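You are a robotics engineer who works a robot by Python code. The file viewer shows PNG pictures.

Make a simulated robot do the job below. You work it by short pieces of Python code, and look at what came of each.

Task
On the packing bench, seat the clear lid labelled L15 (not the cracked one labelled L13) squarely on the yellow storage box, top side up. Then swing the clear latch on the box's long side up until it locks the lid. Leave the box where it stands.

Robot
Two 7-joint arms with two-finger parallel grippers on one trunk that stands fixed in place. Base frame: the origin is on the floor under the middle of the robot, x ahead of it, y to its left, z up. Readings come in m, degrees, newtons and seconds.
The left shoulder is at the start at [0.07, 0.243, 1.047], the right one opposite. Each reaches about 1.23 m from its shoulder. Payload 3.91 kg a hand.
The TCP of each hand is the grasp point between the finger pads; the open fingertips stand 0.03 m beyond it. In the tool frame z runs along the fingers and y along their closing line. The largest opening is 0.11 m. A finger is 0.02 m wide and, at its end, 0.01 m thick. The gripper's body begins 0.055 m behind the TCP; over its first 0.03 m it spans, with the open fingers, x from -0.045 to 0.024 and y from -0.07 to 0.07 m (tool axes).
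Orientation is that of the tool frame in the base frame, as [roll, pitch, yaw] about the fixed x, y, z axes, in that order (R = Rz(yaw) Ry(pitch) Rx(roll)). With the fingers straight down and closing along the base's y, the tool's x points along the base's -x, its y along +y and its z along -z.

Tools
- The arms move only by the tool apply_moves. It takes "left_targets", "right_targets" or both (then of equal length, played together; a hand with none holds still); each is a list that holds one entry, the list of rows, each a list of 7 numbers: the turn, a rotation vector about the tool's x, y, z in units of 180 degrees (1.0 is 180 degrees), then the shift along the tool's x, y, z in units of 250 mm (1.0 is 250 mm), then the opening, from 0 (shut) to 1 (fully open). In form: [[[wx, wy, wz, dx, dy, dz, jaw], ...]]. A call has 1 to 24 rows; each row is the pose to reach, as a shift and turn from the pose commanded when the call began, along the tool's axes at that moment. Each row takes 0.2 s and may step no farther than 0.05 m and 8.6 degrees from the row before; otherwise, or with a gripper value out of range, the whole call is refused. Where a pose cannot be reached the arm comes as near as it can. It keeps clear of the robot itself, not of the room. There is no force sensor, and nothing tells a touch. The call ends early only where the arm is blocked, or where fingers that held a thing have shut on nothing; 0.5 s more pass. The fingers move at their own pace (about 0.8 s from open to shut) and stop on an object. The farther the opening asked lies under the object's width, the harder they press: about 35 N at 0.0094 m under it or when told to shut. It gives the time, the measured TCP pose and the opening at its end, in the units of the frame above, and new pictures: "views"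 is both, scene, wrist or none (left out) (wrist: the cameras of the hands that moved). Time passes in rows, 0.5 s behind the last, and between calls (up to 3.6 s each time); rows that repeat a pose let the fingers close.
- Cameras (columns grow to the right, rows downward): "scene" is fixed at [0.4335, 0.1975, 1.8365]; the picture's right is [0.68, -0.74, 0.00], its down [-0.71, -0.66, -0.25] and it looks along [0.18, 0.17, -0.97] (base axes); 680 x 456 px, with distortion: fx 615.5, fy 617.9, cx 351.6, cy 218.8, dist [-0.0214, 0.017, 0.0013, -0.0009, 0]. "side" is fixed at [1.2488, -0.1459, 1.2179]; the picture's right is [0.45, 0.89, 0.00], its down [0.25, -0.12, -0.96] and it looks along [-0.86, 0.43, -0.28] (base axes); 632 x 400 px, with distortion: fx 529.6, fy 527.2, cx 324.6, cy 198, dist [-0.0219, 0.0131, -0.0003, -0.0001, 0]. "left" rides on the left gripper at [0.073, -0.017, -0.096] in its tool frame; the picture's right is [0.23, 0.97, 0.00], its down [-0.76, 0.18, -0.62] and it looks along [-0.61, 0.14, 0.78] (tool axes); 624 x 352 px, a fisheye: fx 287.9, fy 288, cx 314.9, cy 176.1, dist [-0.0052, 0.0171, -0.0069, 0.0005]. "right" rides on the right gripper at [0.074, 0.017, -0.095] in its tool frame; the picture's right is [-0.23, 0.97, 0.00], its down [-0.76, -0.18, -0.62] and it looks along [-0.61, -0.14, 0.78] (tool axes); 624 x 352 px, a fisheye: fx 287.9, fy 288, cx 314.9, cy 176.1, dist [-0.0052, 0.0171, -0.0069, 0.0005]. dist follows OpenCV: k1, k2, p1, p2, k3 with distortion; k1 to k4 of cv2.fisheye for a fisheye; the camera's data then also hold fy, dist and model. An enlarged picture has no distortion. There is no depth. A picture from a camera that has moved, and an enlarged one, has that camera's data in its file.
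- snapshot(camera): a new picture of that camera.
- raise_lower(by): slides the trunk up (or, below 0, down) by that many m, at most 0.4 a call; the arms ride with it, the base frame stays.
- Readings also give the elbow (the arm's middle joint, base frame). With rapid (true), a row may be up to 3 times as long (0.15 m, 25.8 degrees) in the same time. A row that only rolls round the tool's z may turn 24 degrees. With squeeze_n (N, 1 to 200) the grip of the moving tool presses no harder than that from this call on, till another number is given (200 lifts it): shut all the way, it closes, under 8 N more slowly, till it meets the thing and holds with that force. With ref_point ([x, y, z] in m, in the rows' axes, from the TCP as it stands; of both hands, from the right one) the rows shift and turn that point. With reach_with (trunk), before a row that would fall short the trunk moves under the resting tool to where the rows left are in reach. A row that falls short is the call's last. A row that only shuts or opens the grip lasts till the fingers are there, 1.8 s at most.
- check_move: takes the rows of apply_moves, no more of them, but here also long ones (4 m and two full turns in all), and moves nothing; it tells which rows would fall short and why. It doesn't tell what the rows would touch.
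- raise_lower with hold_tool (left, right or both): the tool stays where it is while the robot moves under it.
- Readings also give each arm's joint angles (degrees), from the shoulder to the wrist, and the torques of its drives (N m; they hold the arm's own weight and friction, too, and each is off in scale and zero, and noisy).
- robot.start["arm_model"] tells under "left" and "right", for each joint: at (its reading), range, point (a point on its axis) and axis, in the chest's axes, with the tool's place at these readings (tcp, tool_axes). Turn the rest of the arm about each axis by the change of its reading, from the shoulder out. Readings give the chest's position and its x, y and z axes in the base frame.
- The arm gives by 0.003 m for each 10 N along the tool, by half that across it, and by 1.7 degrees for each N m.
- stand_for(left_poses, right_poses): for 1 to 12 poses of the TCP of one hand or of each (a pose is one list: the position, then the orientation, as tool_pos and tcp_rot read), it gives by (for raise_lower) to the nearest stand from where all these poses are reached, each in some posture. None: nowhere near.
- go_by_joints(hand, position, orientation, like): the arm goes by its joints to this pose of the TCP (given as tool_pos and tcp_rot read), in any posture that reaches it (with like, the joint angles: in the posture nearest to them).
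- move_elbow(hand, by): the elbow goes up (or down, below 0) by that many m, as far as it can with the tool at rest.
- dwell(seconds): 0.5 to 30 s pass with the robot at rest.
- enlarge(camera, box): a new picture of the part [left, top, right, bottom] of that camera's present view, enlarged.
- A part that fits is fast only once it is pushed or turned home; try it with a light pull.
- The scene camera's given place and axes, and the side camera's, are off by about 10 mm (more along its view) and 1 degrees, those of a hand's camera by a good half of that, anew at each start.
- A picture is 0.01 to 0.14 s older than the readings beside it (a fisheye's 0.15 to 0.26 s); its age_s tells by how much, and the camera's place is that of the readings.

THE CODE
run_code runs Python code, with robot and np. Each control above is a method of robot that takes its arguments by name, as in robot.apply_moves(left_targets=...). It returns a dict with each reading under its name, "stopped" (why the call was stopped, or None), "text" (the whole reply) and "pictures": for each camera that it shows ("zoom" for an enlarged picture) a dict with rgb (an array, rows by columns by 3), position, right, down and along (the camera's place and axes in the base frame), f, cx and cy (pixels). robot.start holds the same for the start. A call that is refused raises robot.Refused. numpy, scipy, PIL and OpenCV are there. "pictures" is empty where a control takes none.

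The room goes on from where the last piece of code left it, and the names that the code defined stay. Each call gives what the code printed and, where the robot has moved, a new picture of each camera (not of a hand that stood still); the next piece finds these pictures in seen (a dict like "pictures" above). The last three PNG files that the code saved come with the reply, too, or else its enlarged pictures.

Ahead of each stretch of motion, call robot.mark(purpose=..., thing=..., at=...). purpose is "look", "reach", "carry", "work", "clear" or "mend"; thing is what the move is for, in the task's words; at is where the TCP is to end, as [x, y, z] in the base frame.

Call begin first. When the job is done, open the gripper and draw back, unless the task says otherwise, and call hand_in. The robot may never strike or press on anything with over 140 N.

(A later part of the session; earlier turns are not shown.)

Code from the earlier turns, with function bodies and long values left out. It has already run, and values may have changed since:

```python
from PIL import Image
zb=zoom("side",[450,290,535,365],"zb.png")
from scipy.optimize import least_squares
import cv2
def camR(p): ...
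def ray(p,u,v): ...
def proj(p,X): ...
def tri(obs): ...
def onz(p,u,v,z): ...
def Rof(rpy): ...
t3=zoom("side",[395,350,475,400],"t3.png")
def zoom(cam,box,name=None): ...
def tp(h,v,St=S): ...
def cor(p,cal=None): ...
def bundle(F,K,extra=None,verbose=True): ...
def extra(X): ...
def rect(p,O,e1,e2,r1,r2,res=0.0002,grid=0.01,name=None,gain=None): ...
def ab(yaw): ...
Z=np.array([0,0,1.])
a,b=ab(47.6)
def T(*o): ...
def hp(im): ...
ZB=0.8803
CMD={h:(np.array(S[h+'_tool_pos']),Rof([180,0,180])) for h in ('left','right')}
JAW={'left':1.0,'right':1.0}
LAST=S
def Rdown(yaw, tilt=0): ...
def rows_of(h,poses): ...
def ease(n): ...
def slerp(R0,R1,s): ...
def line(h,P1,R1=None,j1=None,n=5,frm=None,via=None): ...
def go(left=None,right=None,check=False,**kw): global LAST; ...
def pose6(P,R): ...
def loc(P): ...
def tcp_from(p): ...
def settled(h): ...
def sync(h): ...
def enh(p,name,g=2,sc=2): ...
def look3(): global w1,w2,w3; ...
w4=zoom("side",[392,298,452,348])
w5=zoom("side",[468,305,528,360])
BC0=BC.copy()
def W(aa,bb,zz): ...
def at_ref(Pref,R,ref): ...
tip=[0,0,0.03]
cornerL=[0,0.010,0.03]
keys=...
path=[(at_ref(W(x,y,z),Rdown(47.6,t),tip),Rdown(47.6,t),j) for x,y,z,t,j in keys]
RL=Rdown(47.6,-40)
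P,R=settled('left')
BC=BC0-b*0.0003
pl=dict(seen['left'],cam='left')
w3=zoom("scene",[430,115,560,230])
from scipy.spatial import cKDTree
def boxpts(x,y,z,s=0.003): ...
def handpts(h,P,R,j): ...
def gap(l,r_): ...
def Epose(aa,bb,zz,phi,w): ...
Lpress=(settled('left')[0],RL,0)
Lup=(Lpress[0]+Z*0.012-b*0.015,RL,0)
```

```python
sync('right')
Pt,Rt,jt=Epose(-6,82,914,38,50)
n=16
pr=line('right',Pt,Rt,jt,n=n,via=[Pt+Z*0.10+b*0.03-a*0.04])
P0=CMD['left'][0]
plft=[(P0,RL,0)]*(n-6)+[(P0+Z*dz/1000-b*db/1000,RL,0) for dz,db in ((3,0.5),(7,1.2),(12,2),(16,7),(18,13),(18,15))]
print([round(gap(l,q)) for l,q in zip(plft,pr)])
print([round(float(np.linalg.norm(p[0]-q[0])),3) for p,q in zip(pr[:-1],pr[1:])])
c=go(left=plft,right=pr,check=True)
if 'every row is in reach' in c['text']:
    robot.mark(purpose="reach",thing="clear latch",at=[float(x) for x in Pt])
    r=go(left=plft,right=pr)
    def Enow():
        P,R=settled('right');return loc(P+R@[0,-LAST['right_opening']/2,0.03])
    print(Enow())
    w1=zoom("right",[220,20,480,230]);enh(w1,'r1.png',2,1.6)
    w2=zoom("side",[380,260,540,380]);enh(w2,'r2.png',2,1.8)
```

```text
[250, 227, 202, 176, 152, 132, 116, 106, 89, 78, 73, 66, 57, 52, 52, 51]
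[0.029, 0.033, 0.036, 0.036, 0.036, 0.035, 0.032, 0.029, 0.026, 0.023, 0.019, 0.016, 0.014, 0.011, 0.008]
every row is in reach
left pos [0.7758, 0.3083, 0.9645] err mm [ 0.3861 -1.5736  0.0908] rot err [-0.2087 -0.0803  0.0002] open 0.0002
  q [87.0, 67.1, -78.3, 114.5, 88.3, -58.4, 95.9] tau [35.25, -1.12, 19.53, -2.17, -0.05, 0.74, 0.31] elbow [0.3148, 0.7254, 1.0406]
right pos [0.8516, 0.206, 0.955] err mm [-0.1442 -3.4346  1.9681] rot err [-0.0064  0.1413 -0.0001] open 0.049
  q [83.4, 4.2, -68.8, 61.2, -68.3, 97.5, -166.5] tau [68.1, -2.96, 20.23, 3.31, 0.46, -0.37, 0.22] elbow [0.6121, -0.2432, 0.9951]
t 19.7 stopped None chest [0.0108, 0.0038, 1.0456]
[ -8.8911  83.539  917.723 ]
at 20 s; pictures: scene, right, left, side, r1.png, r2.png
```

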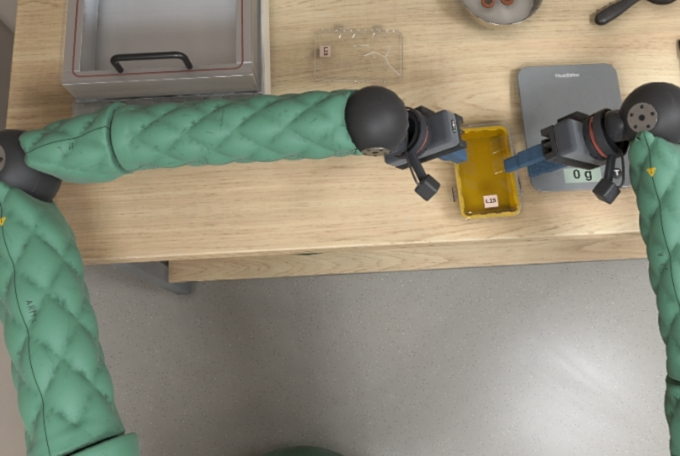

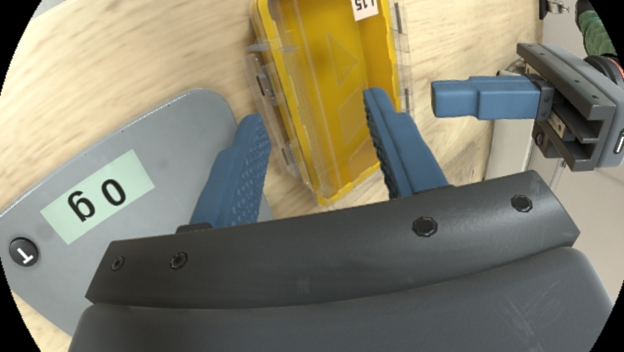

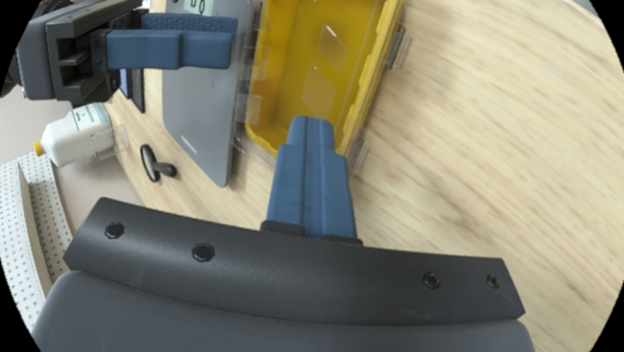

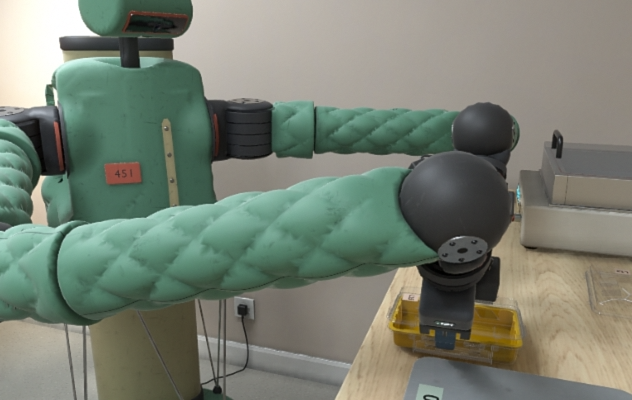

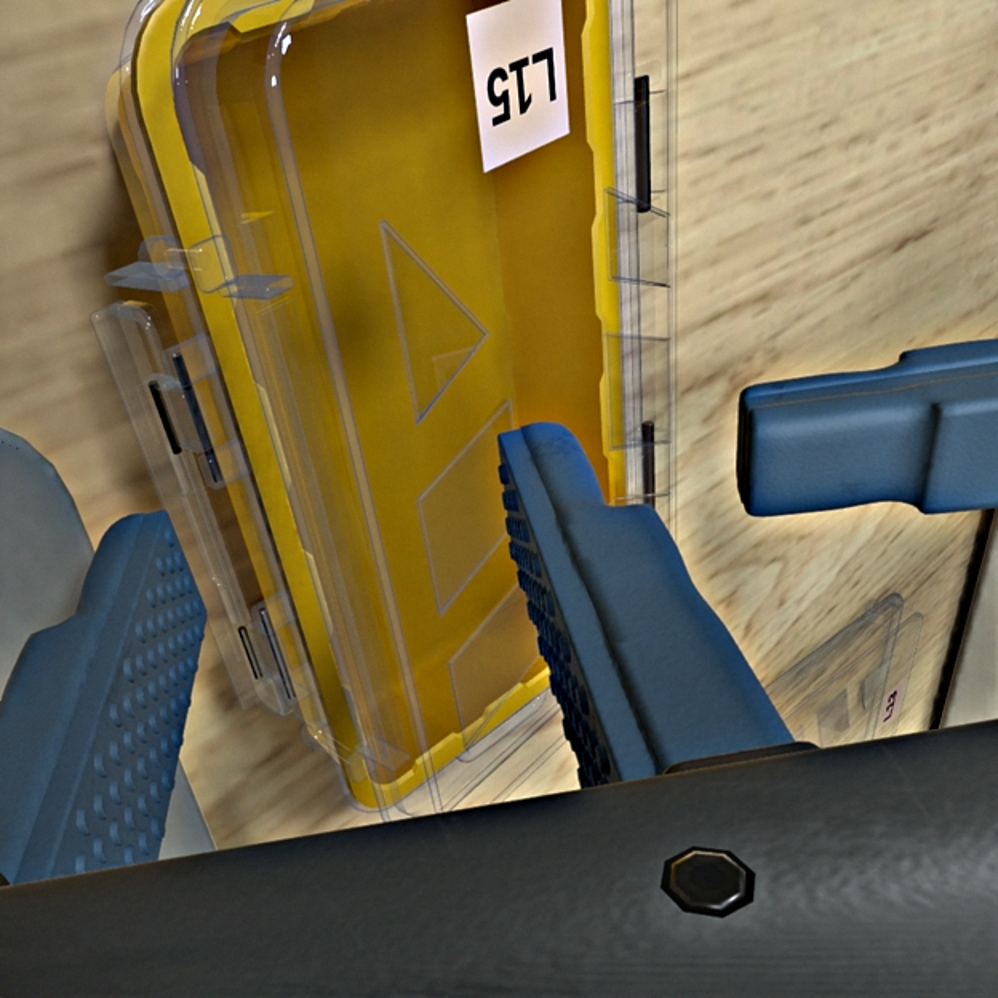

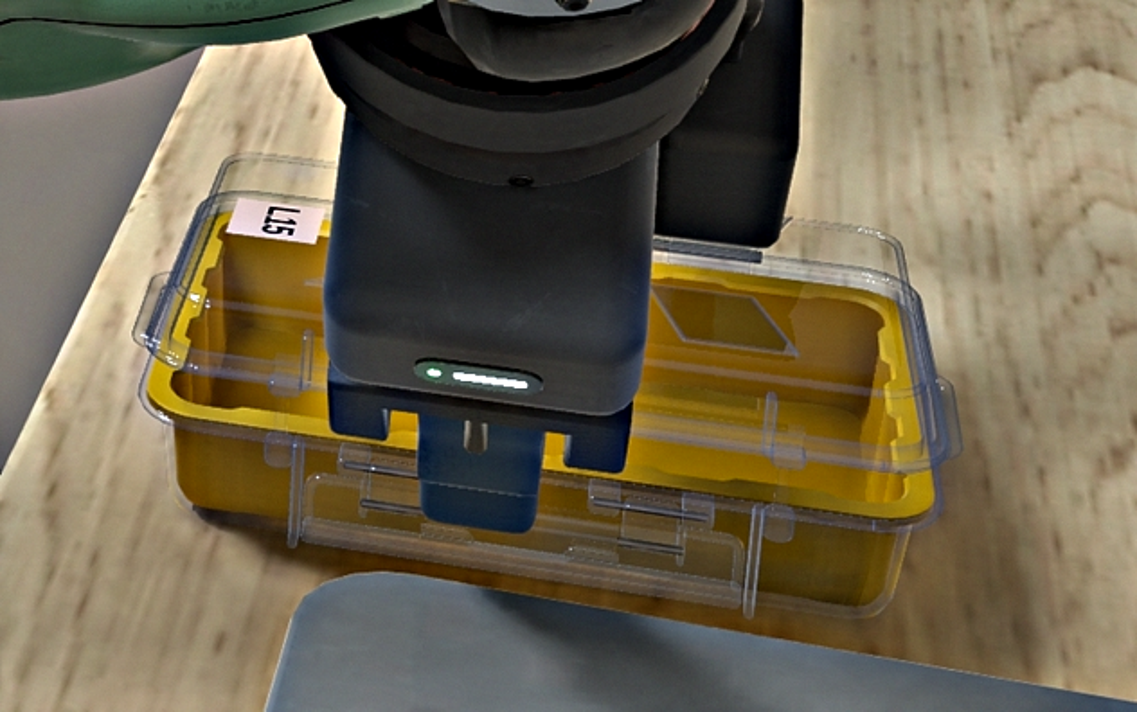

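```python
from scipy.optimize import minimize
from scipy.ndimage import map_coordinates
PINS={'U-':(-33.9,-12.8,52.8,906.1),'U+':(12.8,33.9,52.8,906.1),'H-':(-45.2,-22.5,-55.2,908.6),'H+':(22.5,45.2,-55.2,908.6),'D-':(-30,-18,55.3,900.0),'D+':(18,30,55.3,900.0)}
BOX=np.array([0.0,15.5,0.0]) # a,b (mm), yaw(deg)
def BW(pts,box=None):
    box=BOX if box is None else box;pts=np.atleast_2d(np.array(pts,float));aa,bb=ab(47.6+box[2])
    return W(box[0],box[1],0)+(pts[:,:1]*aa+pts[:,1:2]*bb+pts[:,2:]*Z)/1000
def seg(p,q,n=12): return np.linspace(p,q,n)
def rotl(pts,rho):
    pts=np.array(pts,float);c,s=np.cos(np.radians(rho)),np.sin(np.radians(rho));d=pts[:,1:]-[52.8,906.1]
    return np.c_[pts[:,0],52.8+c*d[:,0]-s*d[:,1],906.1+s*d[:,0]+c*d[:,1]]
def overlay(p,name,sc=1.6,d=np.zeros(3),rho=0,g=2,extra=None):
    im=p['rgb'];bl=cv2.GaussianBlur(im,(0,0),12).astype(float);im=np.clip(bl+g*(im-bl),0,255).astype(np.uint8)
    im=cv2.resize(im,None,fx=sc,fy=sc,interpolation=cv2.INTER_CUBIC);q=cor(p)
    fixed=[(x,v[2],v[3]) for k,v in PINS.items() if k[0]!='D' for x in v[:2]]
    mov=[(x,v[2],v[3]) for k,v in PINS.items() if k[0]=='D' for x in v[:2]]+[(x,y,891.2) for x in (-41,41) for y in (51.6,57.8)]
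    sets=[(BW(fixed)-d,(255,0,0)),(BW(rotl(mov,rho))-d,(0,255,0))]
    if extra is not None: sets.append((extra,(255,0,255)))
    for pts,c in sets:
        for u,v in (proj(q,pts)+0.5)*sc-0.5: cv2.circle(im,(int(round(u)),int(round(v))),2,c,-1)
    Image.fromarray(im).save(name)
def fit_hand(p,obs,sc=1.6):
    q=cor(p);X=BW([o[0] for o in obs]);uv=(np.array([o[1] for o in obs])+0.5)/sc-0.5
    s=least_squares(lambda d:(proj(q,X-d)-uv).ravel(),np.zeros(3),x_scale=0.001)
    P,R=tcp_from(p);E=loc(P+s.x+R@[0,-LAST['right_opening']/2,0.03])
    print('hand offset',np.array([s.x@a,s.x@b,s.x[2]])*1000,'res px',s.fun.round(1),'E',E);return s.x,E
obs=[((-33.9,52.8,906.1),(178,355)),((-12.8,52.8,906.1),(217,481)),((12.8,52.8,906.1),(261,611)),((33.9,52.8,906.1),(290,697)),
((-45.2,-55.2,908.6),(641,77)),((-22.5,-55.2,908.6),(644,211)),((22.5,-55.2,908.6),(648,423))]
dR,E=fit_hand(w1,obs)
overlay(w1,'r1.png',d=dR)
def tipcorners(d):
    P,R=settled('right');w=LAST['right_opening']/2
    return P+d+np.array([[x,y,0.03] for x in (-.01,.01) for y in (-w-.01,-w,w,w+.01)])@R.T
overlay(w2,'r2.png',1.8,extra=tipcorners(dR))
w3=zoom("scene",[430,115,560,230]);overlay(w3,'r3.png',1.8,extra=tipcorners(dR))
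```

```text
hand offset [ 1.155  -1.6412 -1.6534] res px [-1.9  1.7  1.3  1.8  1.5 -0.3  2.5  0.7 -1.7 -1.3 -1.3 -1.8 -0.1 -1.8] E [ -7.7361  81.8978 916.0696]
at 20 s; pictures: r1.png, r2.png, r3.png
```

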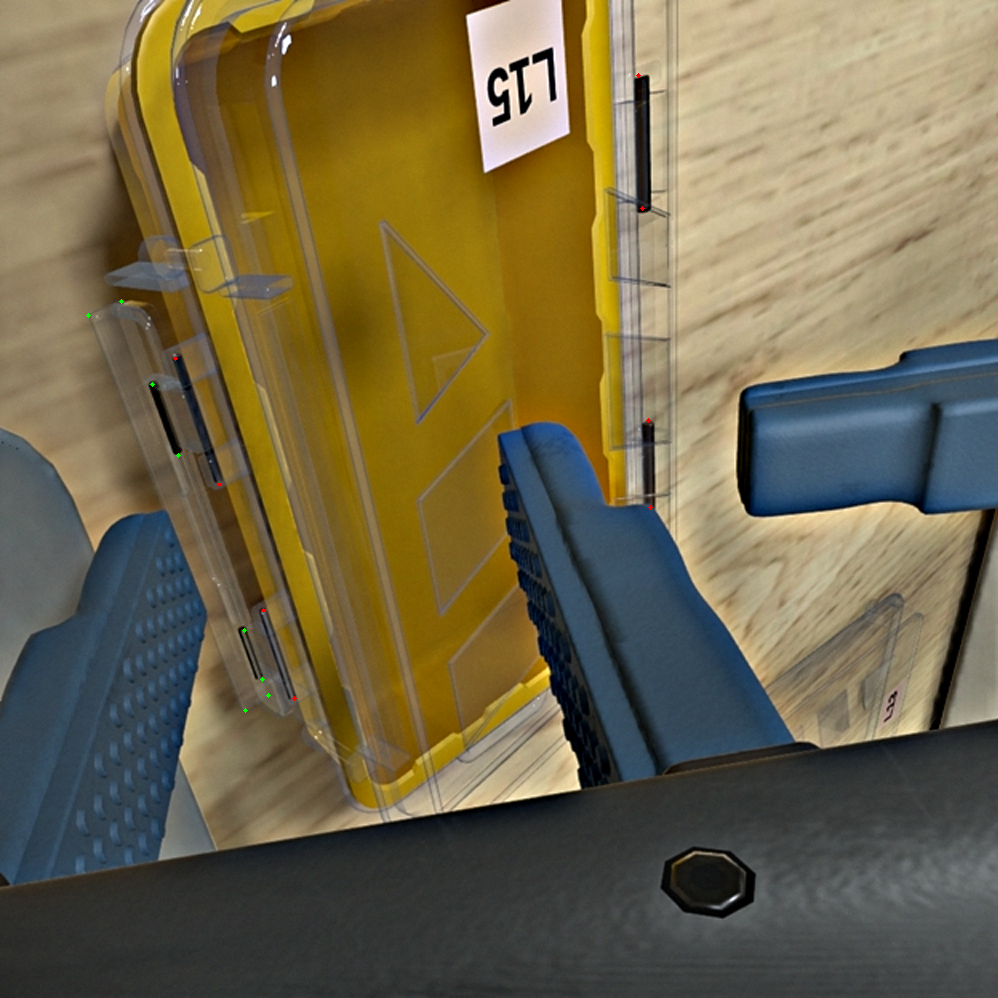

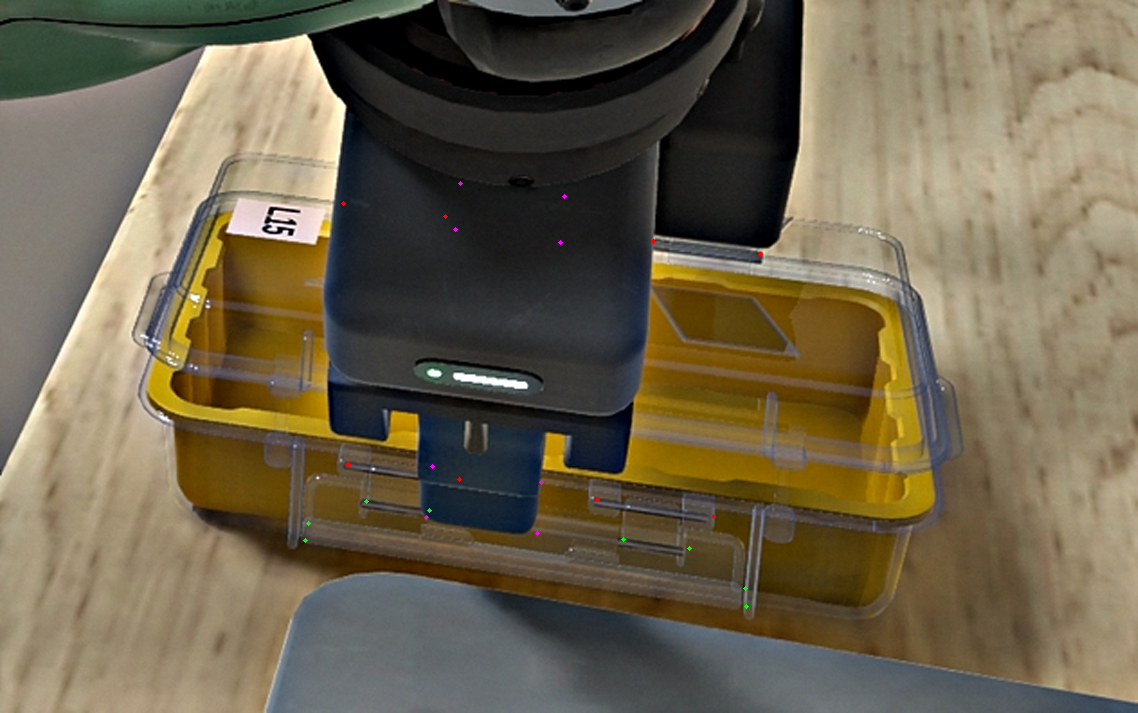

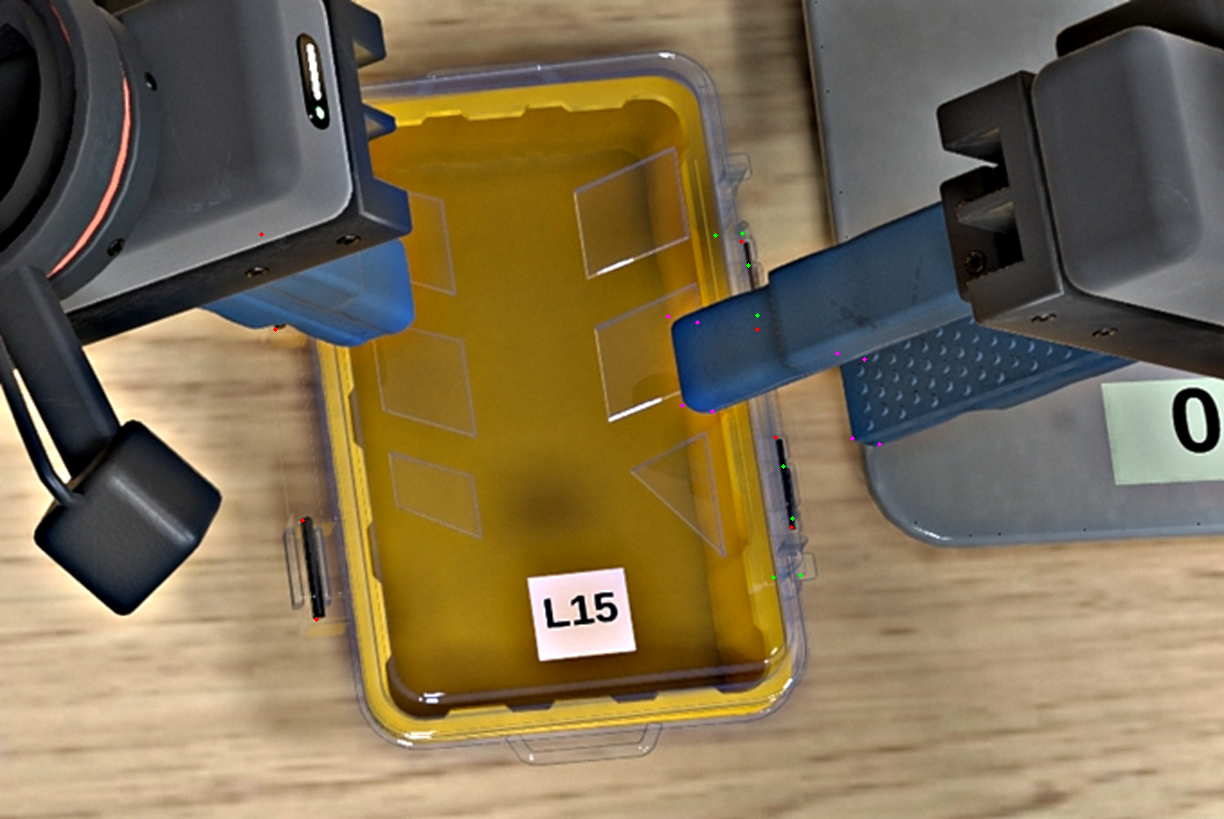

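```python
def syncE(E,phi=38,w=None):
    w=JAW['right']*110 if w is None else w
    CMD['right']=(Epose(*E,phi,w)[0],CMD['right'][1])
syncE(E)
pr=[Epose(*e,38,50) for e in ((-4,78.5,911),(-1,74,906),(-1,70,905),(-1,66,905),(-1,62,905),(-1,58,905),(-1,55,905))]
robot.mark(purpose="mend",thing="yellow storage box",at=[float(x) for x in pr[-1][0]])
r=go(right=pr)
def lookR(rho=0):
    global w1,w2,w3
    w1=zoom("right",[220,20,480,230]);overlay(w1,'r1.png',d=dR,rho=rho)
    w2=zoom("side",[380,260,540,380]);overlay(w2,'r2.png',1.8,extra=tipcorners(dR),rho=rho)
    w3=zoom("scene",[430,115,560,230])
    rect(w3,BC+Z*0.908,b,a,(-0.07,0.11),(-0.095,0.09),res=0.0002,name='r3.png',gain=1.5)
    print('E by readings',Enow()+np.array([dR@a,dR@b,dR[2]])*1000)
BOX=np.array([0.,0,0]);lookR()
```

```text
right pos [0.8347, 0.2304, 0.9453] err mm [-0.4774 -0.933   1.2681] rot err [ 0.  -0.  -0.1] open 0.049
  q [82.7, 3.0, -69.3, 62.5, -69.0, 95.9, -164.9] tau [63.6, -2.91, 16.74, 3.9, 0.24, -0.3, 0.24] elbow [0.6106, -0.2332, 0.9919]
t 21.6 stopped None chest [0.0105, 0.0038, 1.0457]
E by readings [  0.0911  52.4081 907.3298]
at 22 s; pictures: scene, right, side, r1.png, r2.png, r3.png
```

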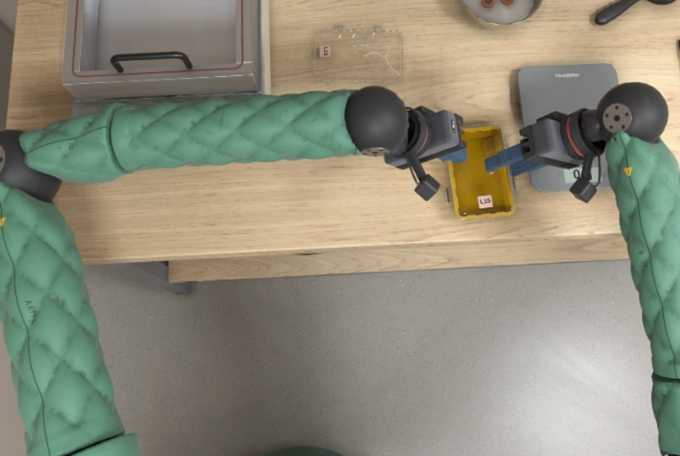

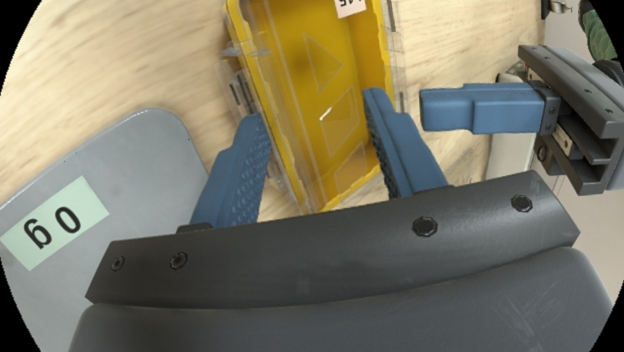

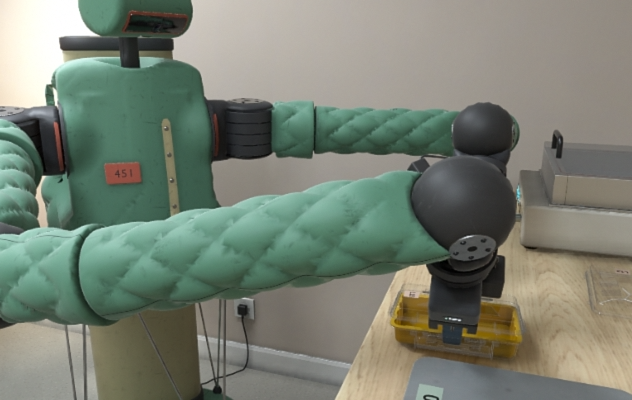

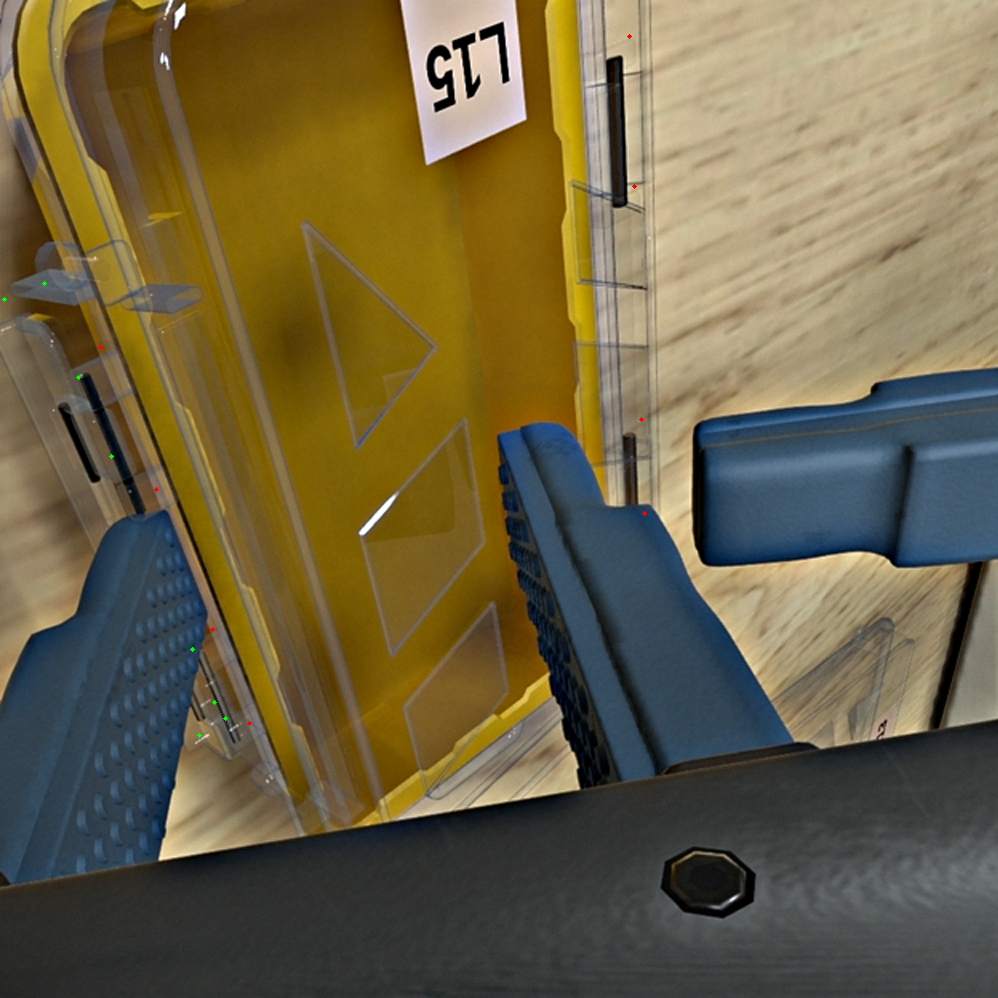

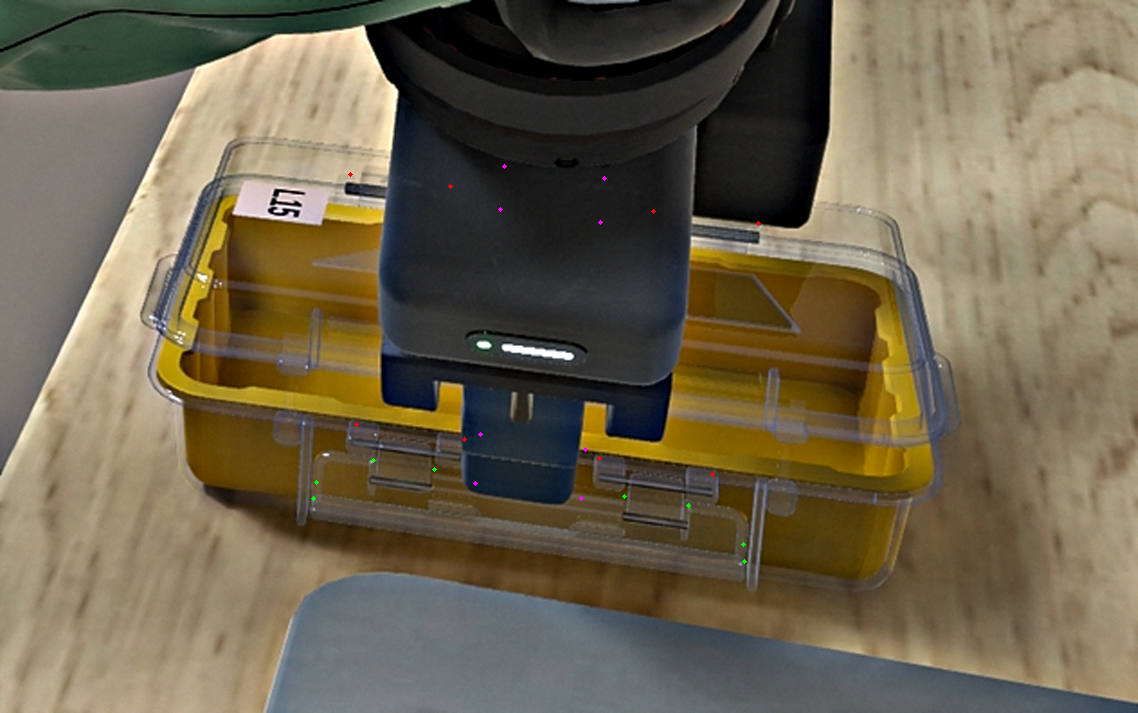

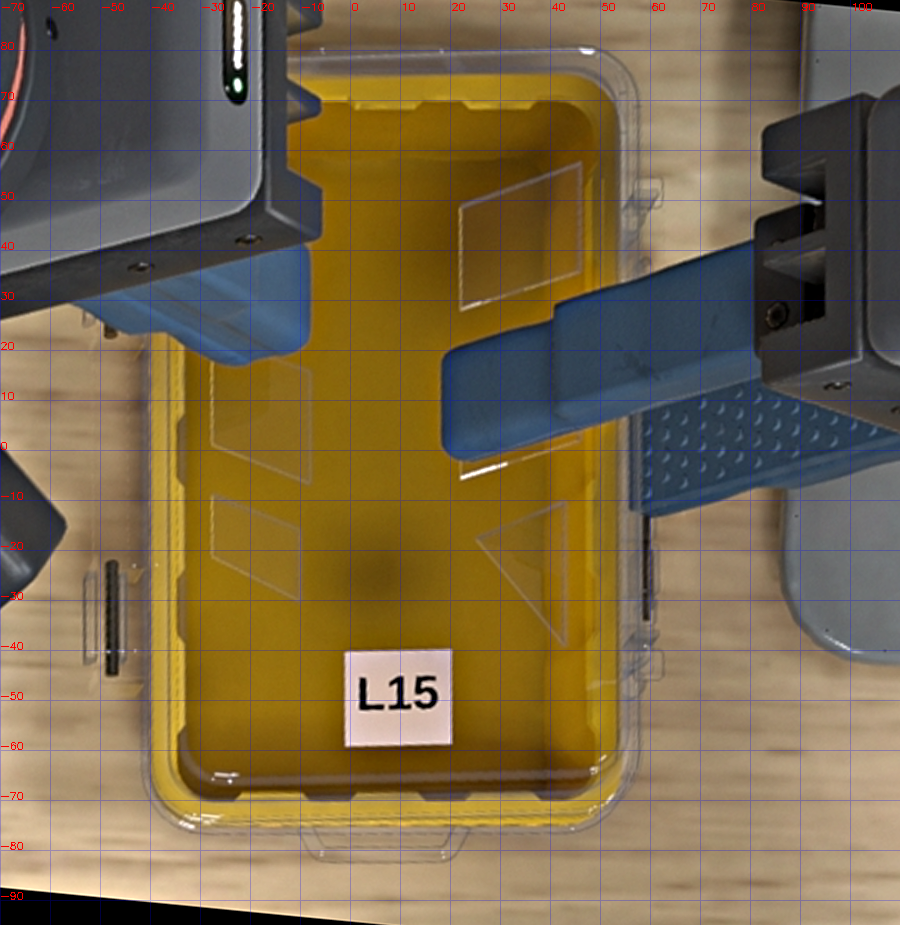

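```python
BOX=np.array([0.,7.0,0])
obs=[((-33.9,52.8,906.1),(86,375)),((-12.8,52.8,906.1),(141,513)),((33.9,52.8,906.1),(237,741)),
((-45.2,-55.2,908.6),(614,58)),((-22.5,-55.2,908.6),(620,206)),((22.5,-55.2,908.6),(629,435))]
_,E=fit_hand(w1,obs)
syncE(E)
e0=E
keysR=[(e0[0],e0[1]-3.5,e0[2],38,50),(e0[0],e0[1]-7.2,e0[2],38,50),(e0[0],e0[1]-7.2,e0[2],38,50),(e0[0],56,908,38,50),(-8,64,909,40,50),(-19,66,907,42.5,60),(-27,66,903,44.5,60),(-30,65,899,45,60),(-30,64,897,45,60),(-30,63,895,45,60)]
keysR+=[keysR[-1]]*2
pr=[Epose(*k) for k in keysR]
P,R=settled('left');c0=loc(P+R@cornerL);print(c0);sync('left')
keysL=[c0]*5+[(18,-29,935),(19,-21,934),(19,-16,931),(19,-15,926),(19,-14.7,921.5),(19,-14,918),(19,-13.5,915.5)]
plft=[(at_ref(W(*k),RL,cornerL),RL,0) for k in keysL]
plft[:5]=[(CMD['left'][0],RL,0)]*5
print([round(gap(l,q)) for l,q in zip(plft,pr)])
c=go(left=plft,right=pr,check=True)
if 'every row is in reach' in c['text']:
    r=go(right=pr[:2])
    robot.mark(purpose="reach",thing="clear latch",at=[float(x) for x in pr[-1][0]])
    r=go(left=plft[3:],right=pr[3:])
    BOX=np.array([0.,0,0]);lookR()
```

```text
hand offset [-1.3123  2.1662 -0.9138] res px [-1.  -1.   0.6 -0.4  0.   0.3  0.2  0.9  0.1  0.3  0.2  0.3] E [ -2.3763  56.2155 908.0694]
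[ 15.0935 -31.2388 934.2218]
[22, 18, 18, 25, 34, 33, 34, 34, 33, 33, 34, 34]
every row is in reach
right pos [0.8312, 0.2336, 0.9451] err mm [ 1.3699 -0.752  -2.0013] rot err [-0.2088 -0.0801 -0.0998] open 0.0489
  q [82.6, 2.9, -69.3, 63.1, -69.0, 95.5, -164.3] tau [62.56, -4.34, 16.44, 2.21, 0.09, -0.35, 0.14] elbow [0.6104, -0.2377, 0.9924]
t 22.3 stopped None chest [0.0114, 0.0036, 1.0461]
left pos [0.7904, 0.3024, 0.9501] err mm [-0.0047  3.1003  5.1908] rot err [-0.3303 -0.5108  0.0995] open 0.0002
  q [85.7, 65.5, -78.4, 113.1, 86.8, -57.2, 96.0] tau [26.87, -1.71, 11.62, -0.28, 0.39, -0.67, 0.13] elbow [0.3274, 0.7185, 1.0322]
right pos [0.8226, 0.204, 0.9336] err mm [ 0.1611  0.3063 -3.8264] rot err [0.0674 0.0738 0.    ] open 0.0597
  q [79.0, 6.1, -66.5, 65.9, -65.1, 95.5, -164.4] tau [67.28, -2.26, 20.46, 4.44, 0.85, -0.29, 0.14] elbow [0.6012, -0.2687, 0.9589]
t 24.4 stopped None chest [0.0102, 0.0038, 1.0468]
E by readings [-27.9601  59.3836 891.7825]
at 24 s; pictures: scene, right, left, side, r1.png, r2.png, r3.png
```

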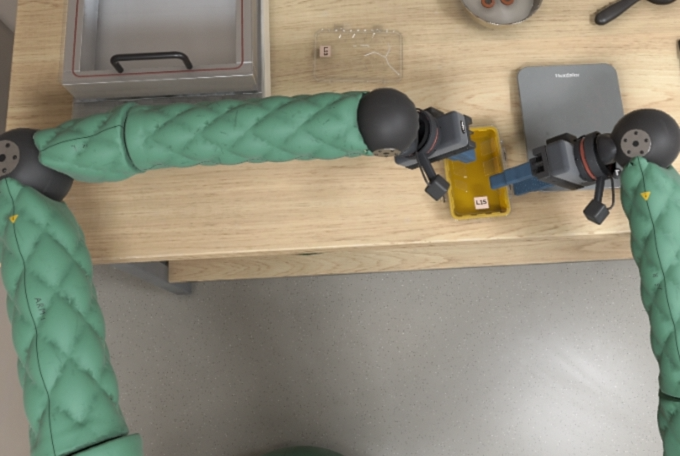

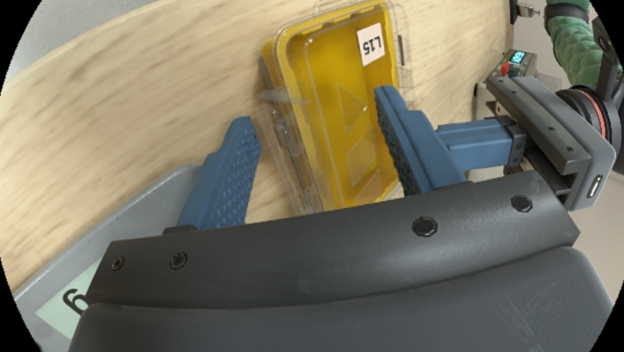

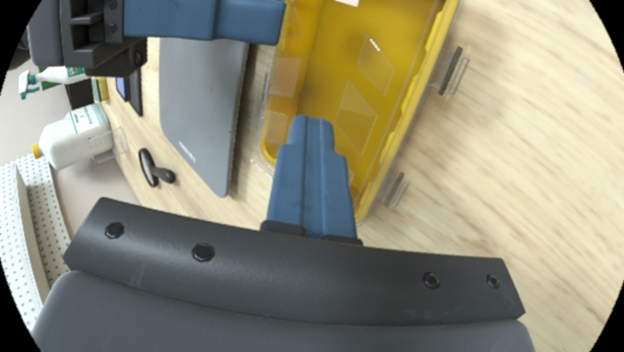

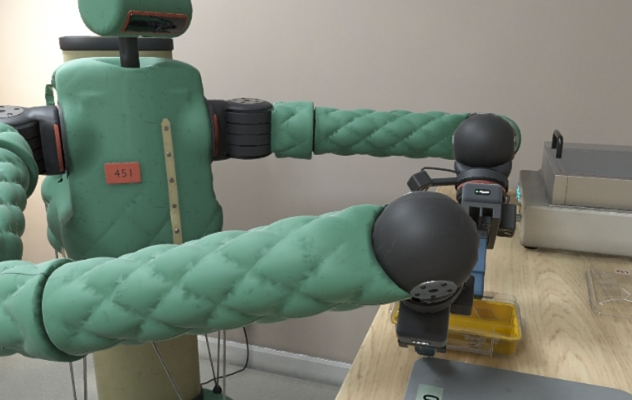

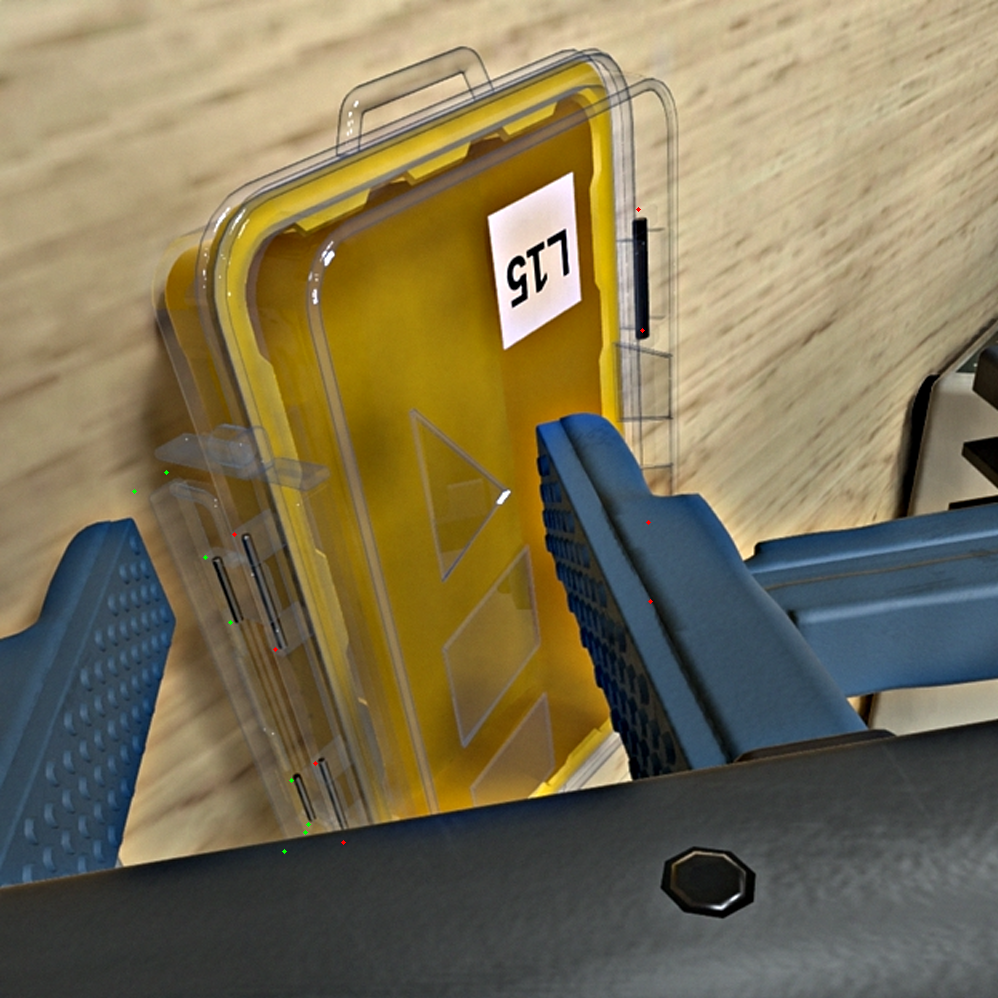

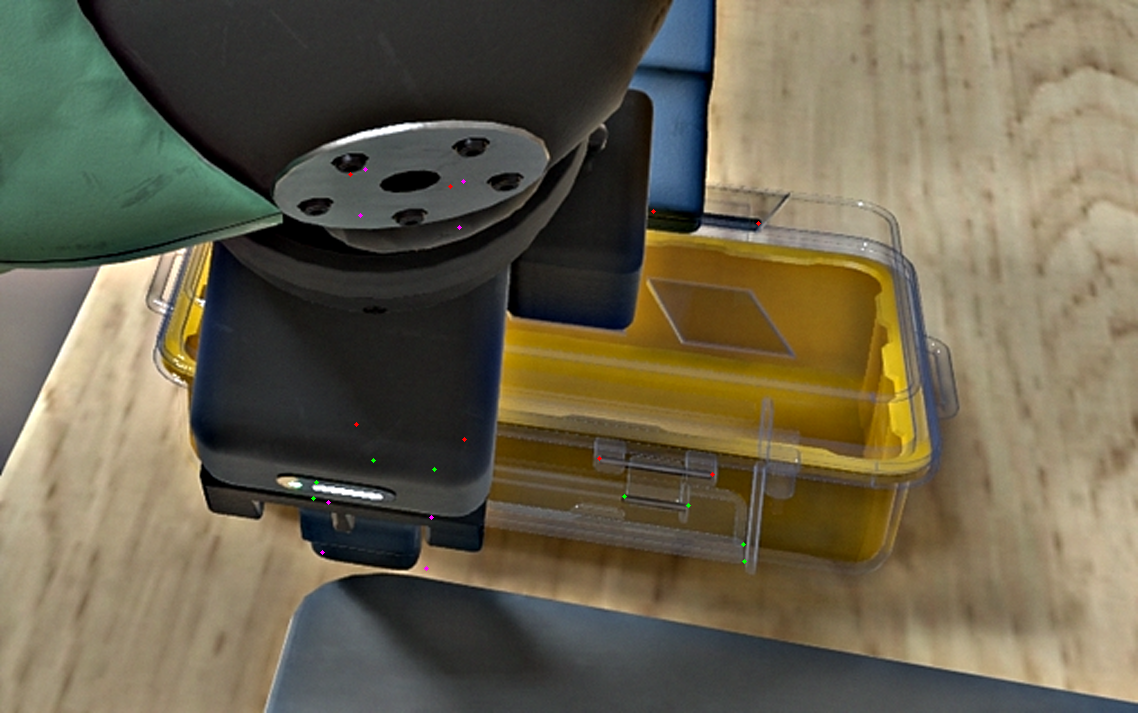

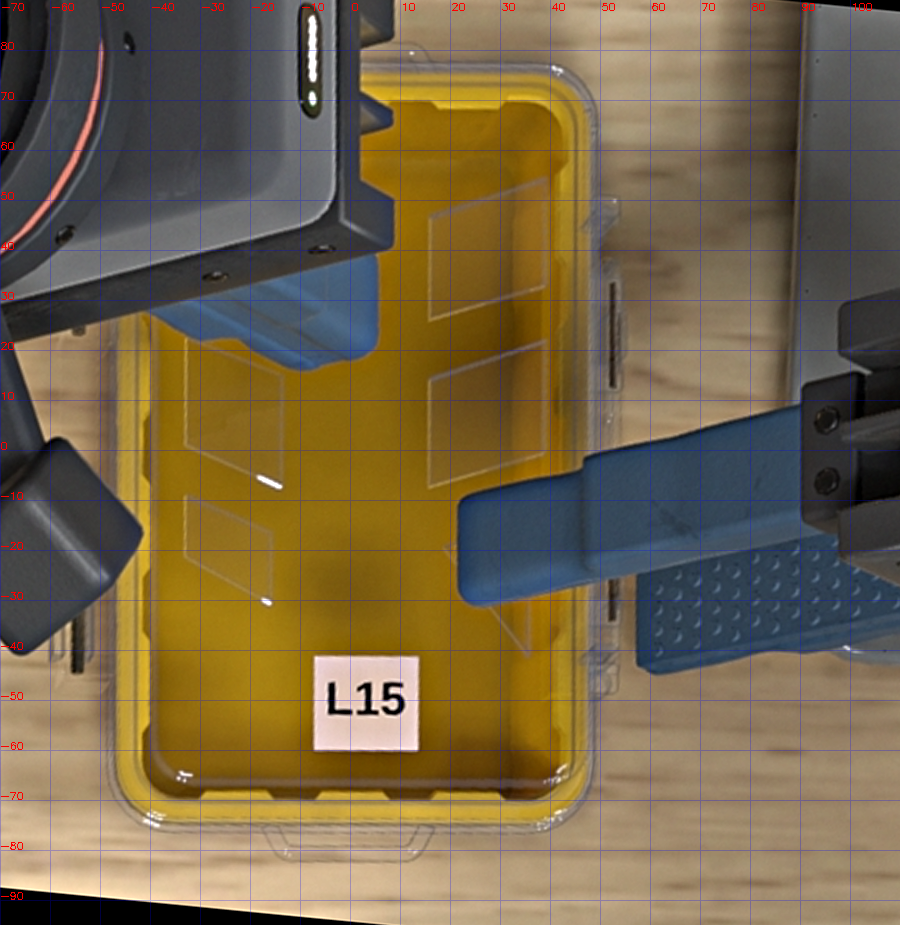

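```python
BOX=np.array([0.5,0.3,0])
obs=[((-33.9,52.8,906.1),(246,536)),((-12.8,52.8,906.1),(282,648)),((12.8,52.8,906.1),(321,759)),
((-45.2,-55.2,908.6),(639,221)),((-22.5,-55.2,908.6),(643,337)),((-30,55.3,900),(216,558)),((-18,55.3,900),(239,621)),((18,55.3,900),(296,775)),((30,55.3,900),(312,821))]
dR,E=fit_hand(w1,obs)
lookR()
overlay(w3,'r3.png',1.8,extra=tipcorners(dR))
```

```text
hand offset [-0.6935  1.4166  0.287 ] res px [-1.   0.4  0.7  0.1  0.4  0.5 -1.3 -1.7 -1.4 -0.9  0.1  0.7  0.3  0.3  1.   0.9  1.1 -0.9] E [-29.8086  62.4415 893.723 ]
E by readings [-29.8086  62.4415 893.723 ]
at 24 s; pictures: r1.png, r2.png, r3.png
```

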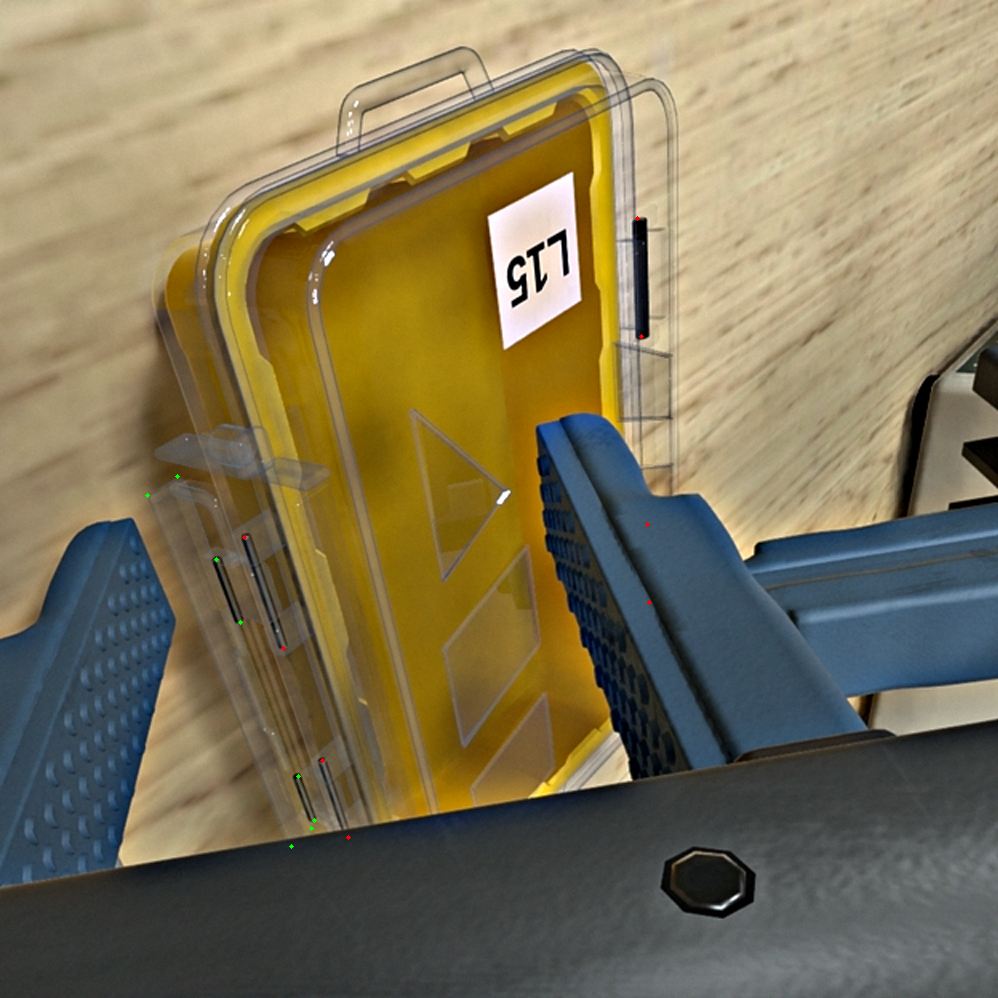

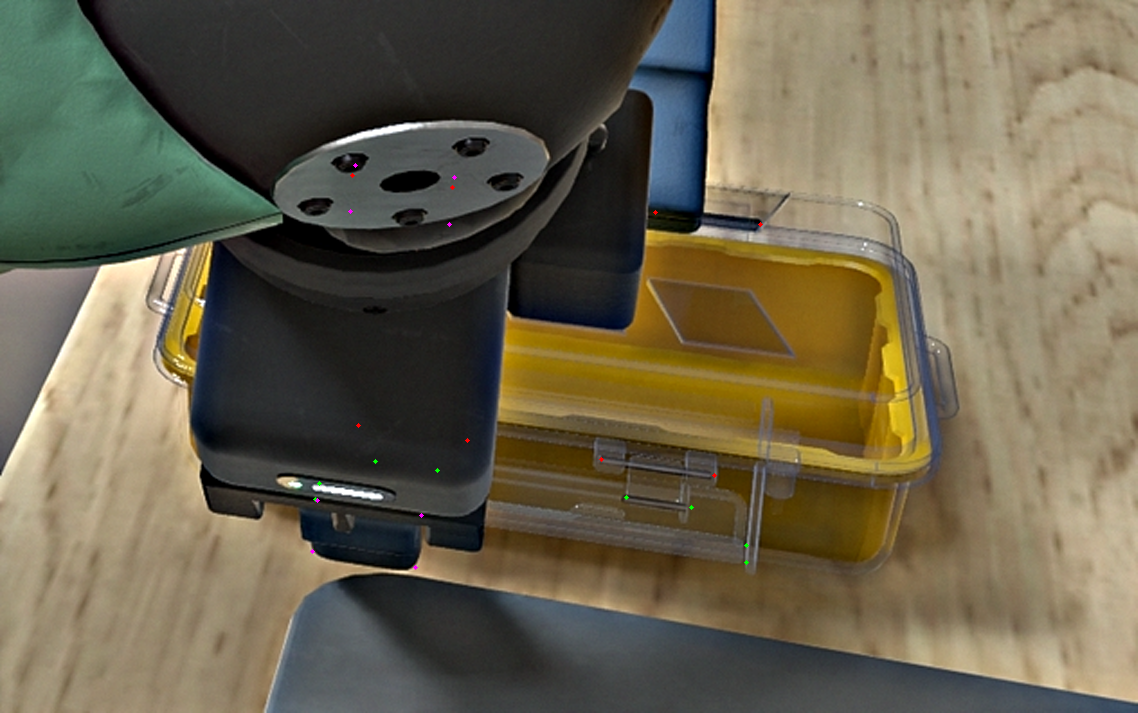

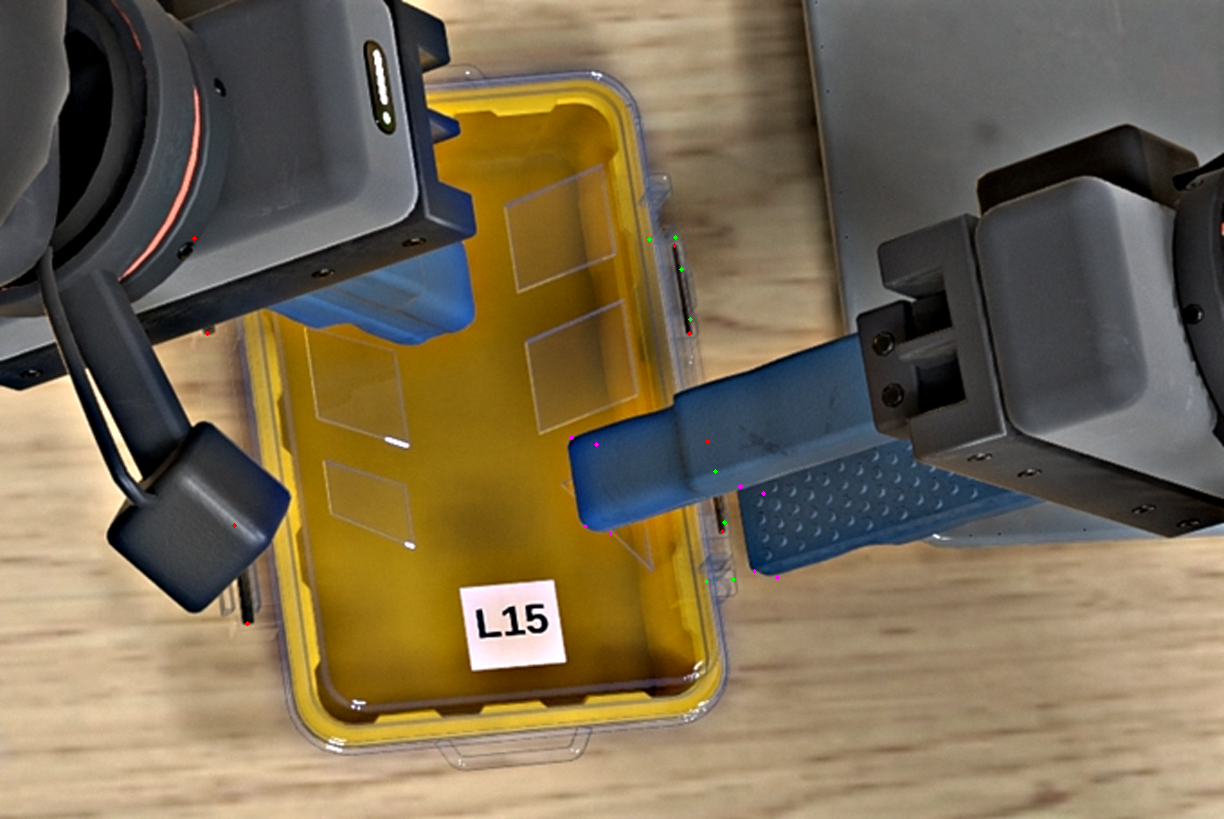

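```python
syncE(E,45)
HG=np.array([53.1,906.1])
def arcE(th,rr,s,phi=45):
    th=np.radians(th);p=np.radians(phi)
    return HG+rr*np.array([np.sin(th),-np.cos(th)])-s*np.array([np.sin(p),np.cos(p)])
pts=[(59.5,890.8),(56.5,888.3),(54.8,887.8)]+[arcE(t,13.6,4.8) for t in (19,30,42,54,66)]
print(np.array(pts))
pr=[Epose(-30,p[0],p[1],45,60) for p in pts]
robot.mark(purpose="work",thing="clear latch",at=[float(x) for x in Epose(-28,53.5,919,45,60)[0]])
r=go(right=pr)
lookR(45)
```

```text
[[ 59.5    890.8   ]
 [ 56.5    888.3   ]
 [ 54.8    887.8   ]
 [ 54.1336 889.8468]
 [ 56.5059 890.9279]
 [ 58.8061 892.5991]
 [ 60.7085 894.712 ]
 [ 62.1301 897.1743]]
right pos [0.8228, 0.2031, 0.9371] err mm [ 1.0035 -1.1803 -2.5007] rot err [-0.2151  0.061   0.0002] open 0.0605
  q [79.5, 6.4, -67.2, 66.0, -64.5, 95.1, -164.5] tau [70.45, -4.86, 22.24, 5.74, 2.09, -0.58, 0.2] elbow [0.6059, -0.2663, 0.9633]
t 26.3 stopped None chest [0.0102, 0.003, 1.0466]
E by readings [-30.3766  64.1209 896.2679]
at 26 s; pictures: scene, side, r1.png, r2.png, r3.png
```

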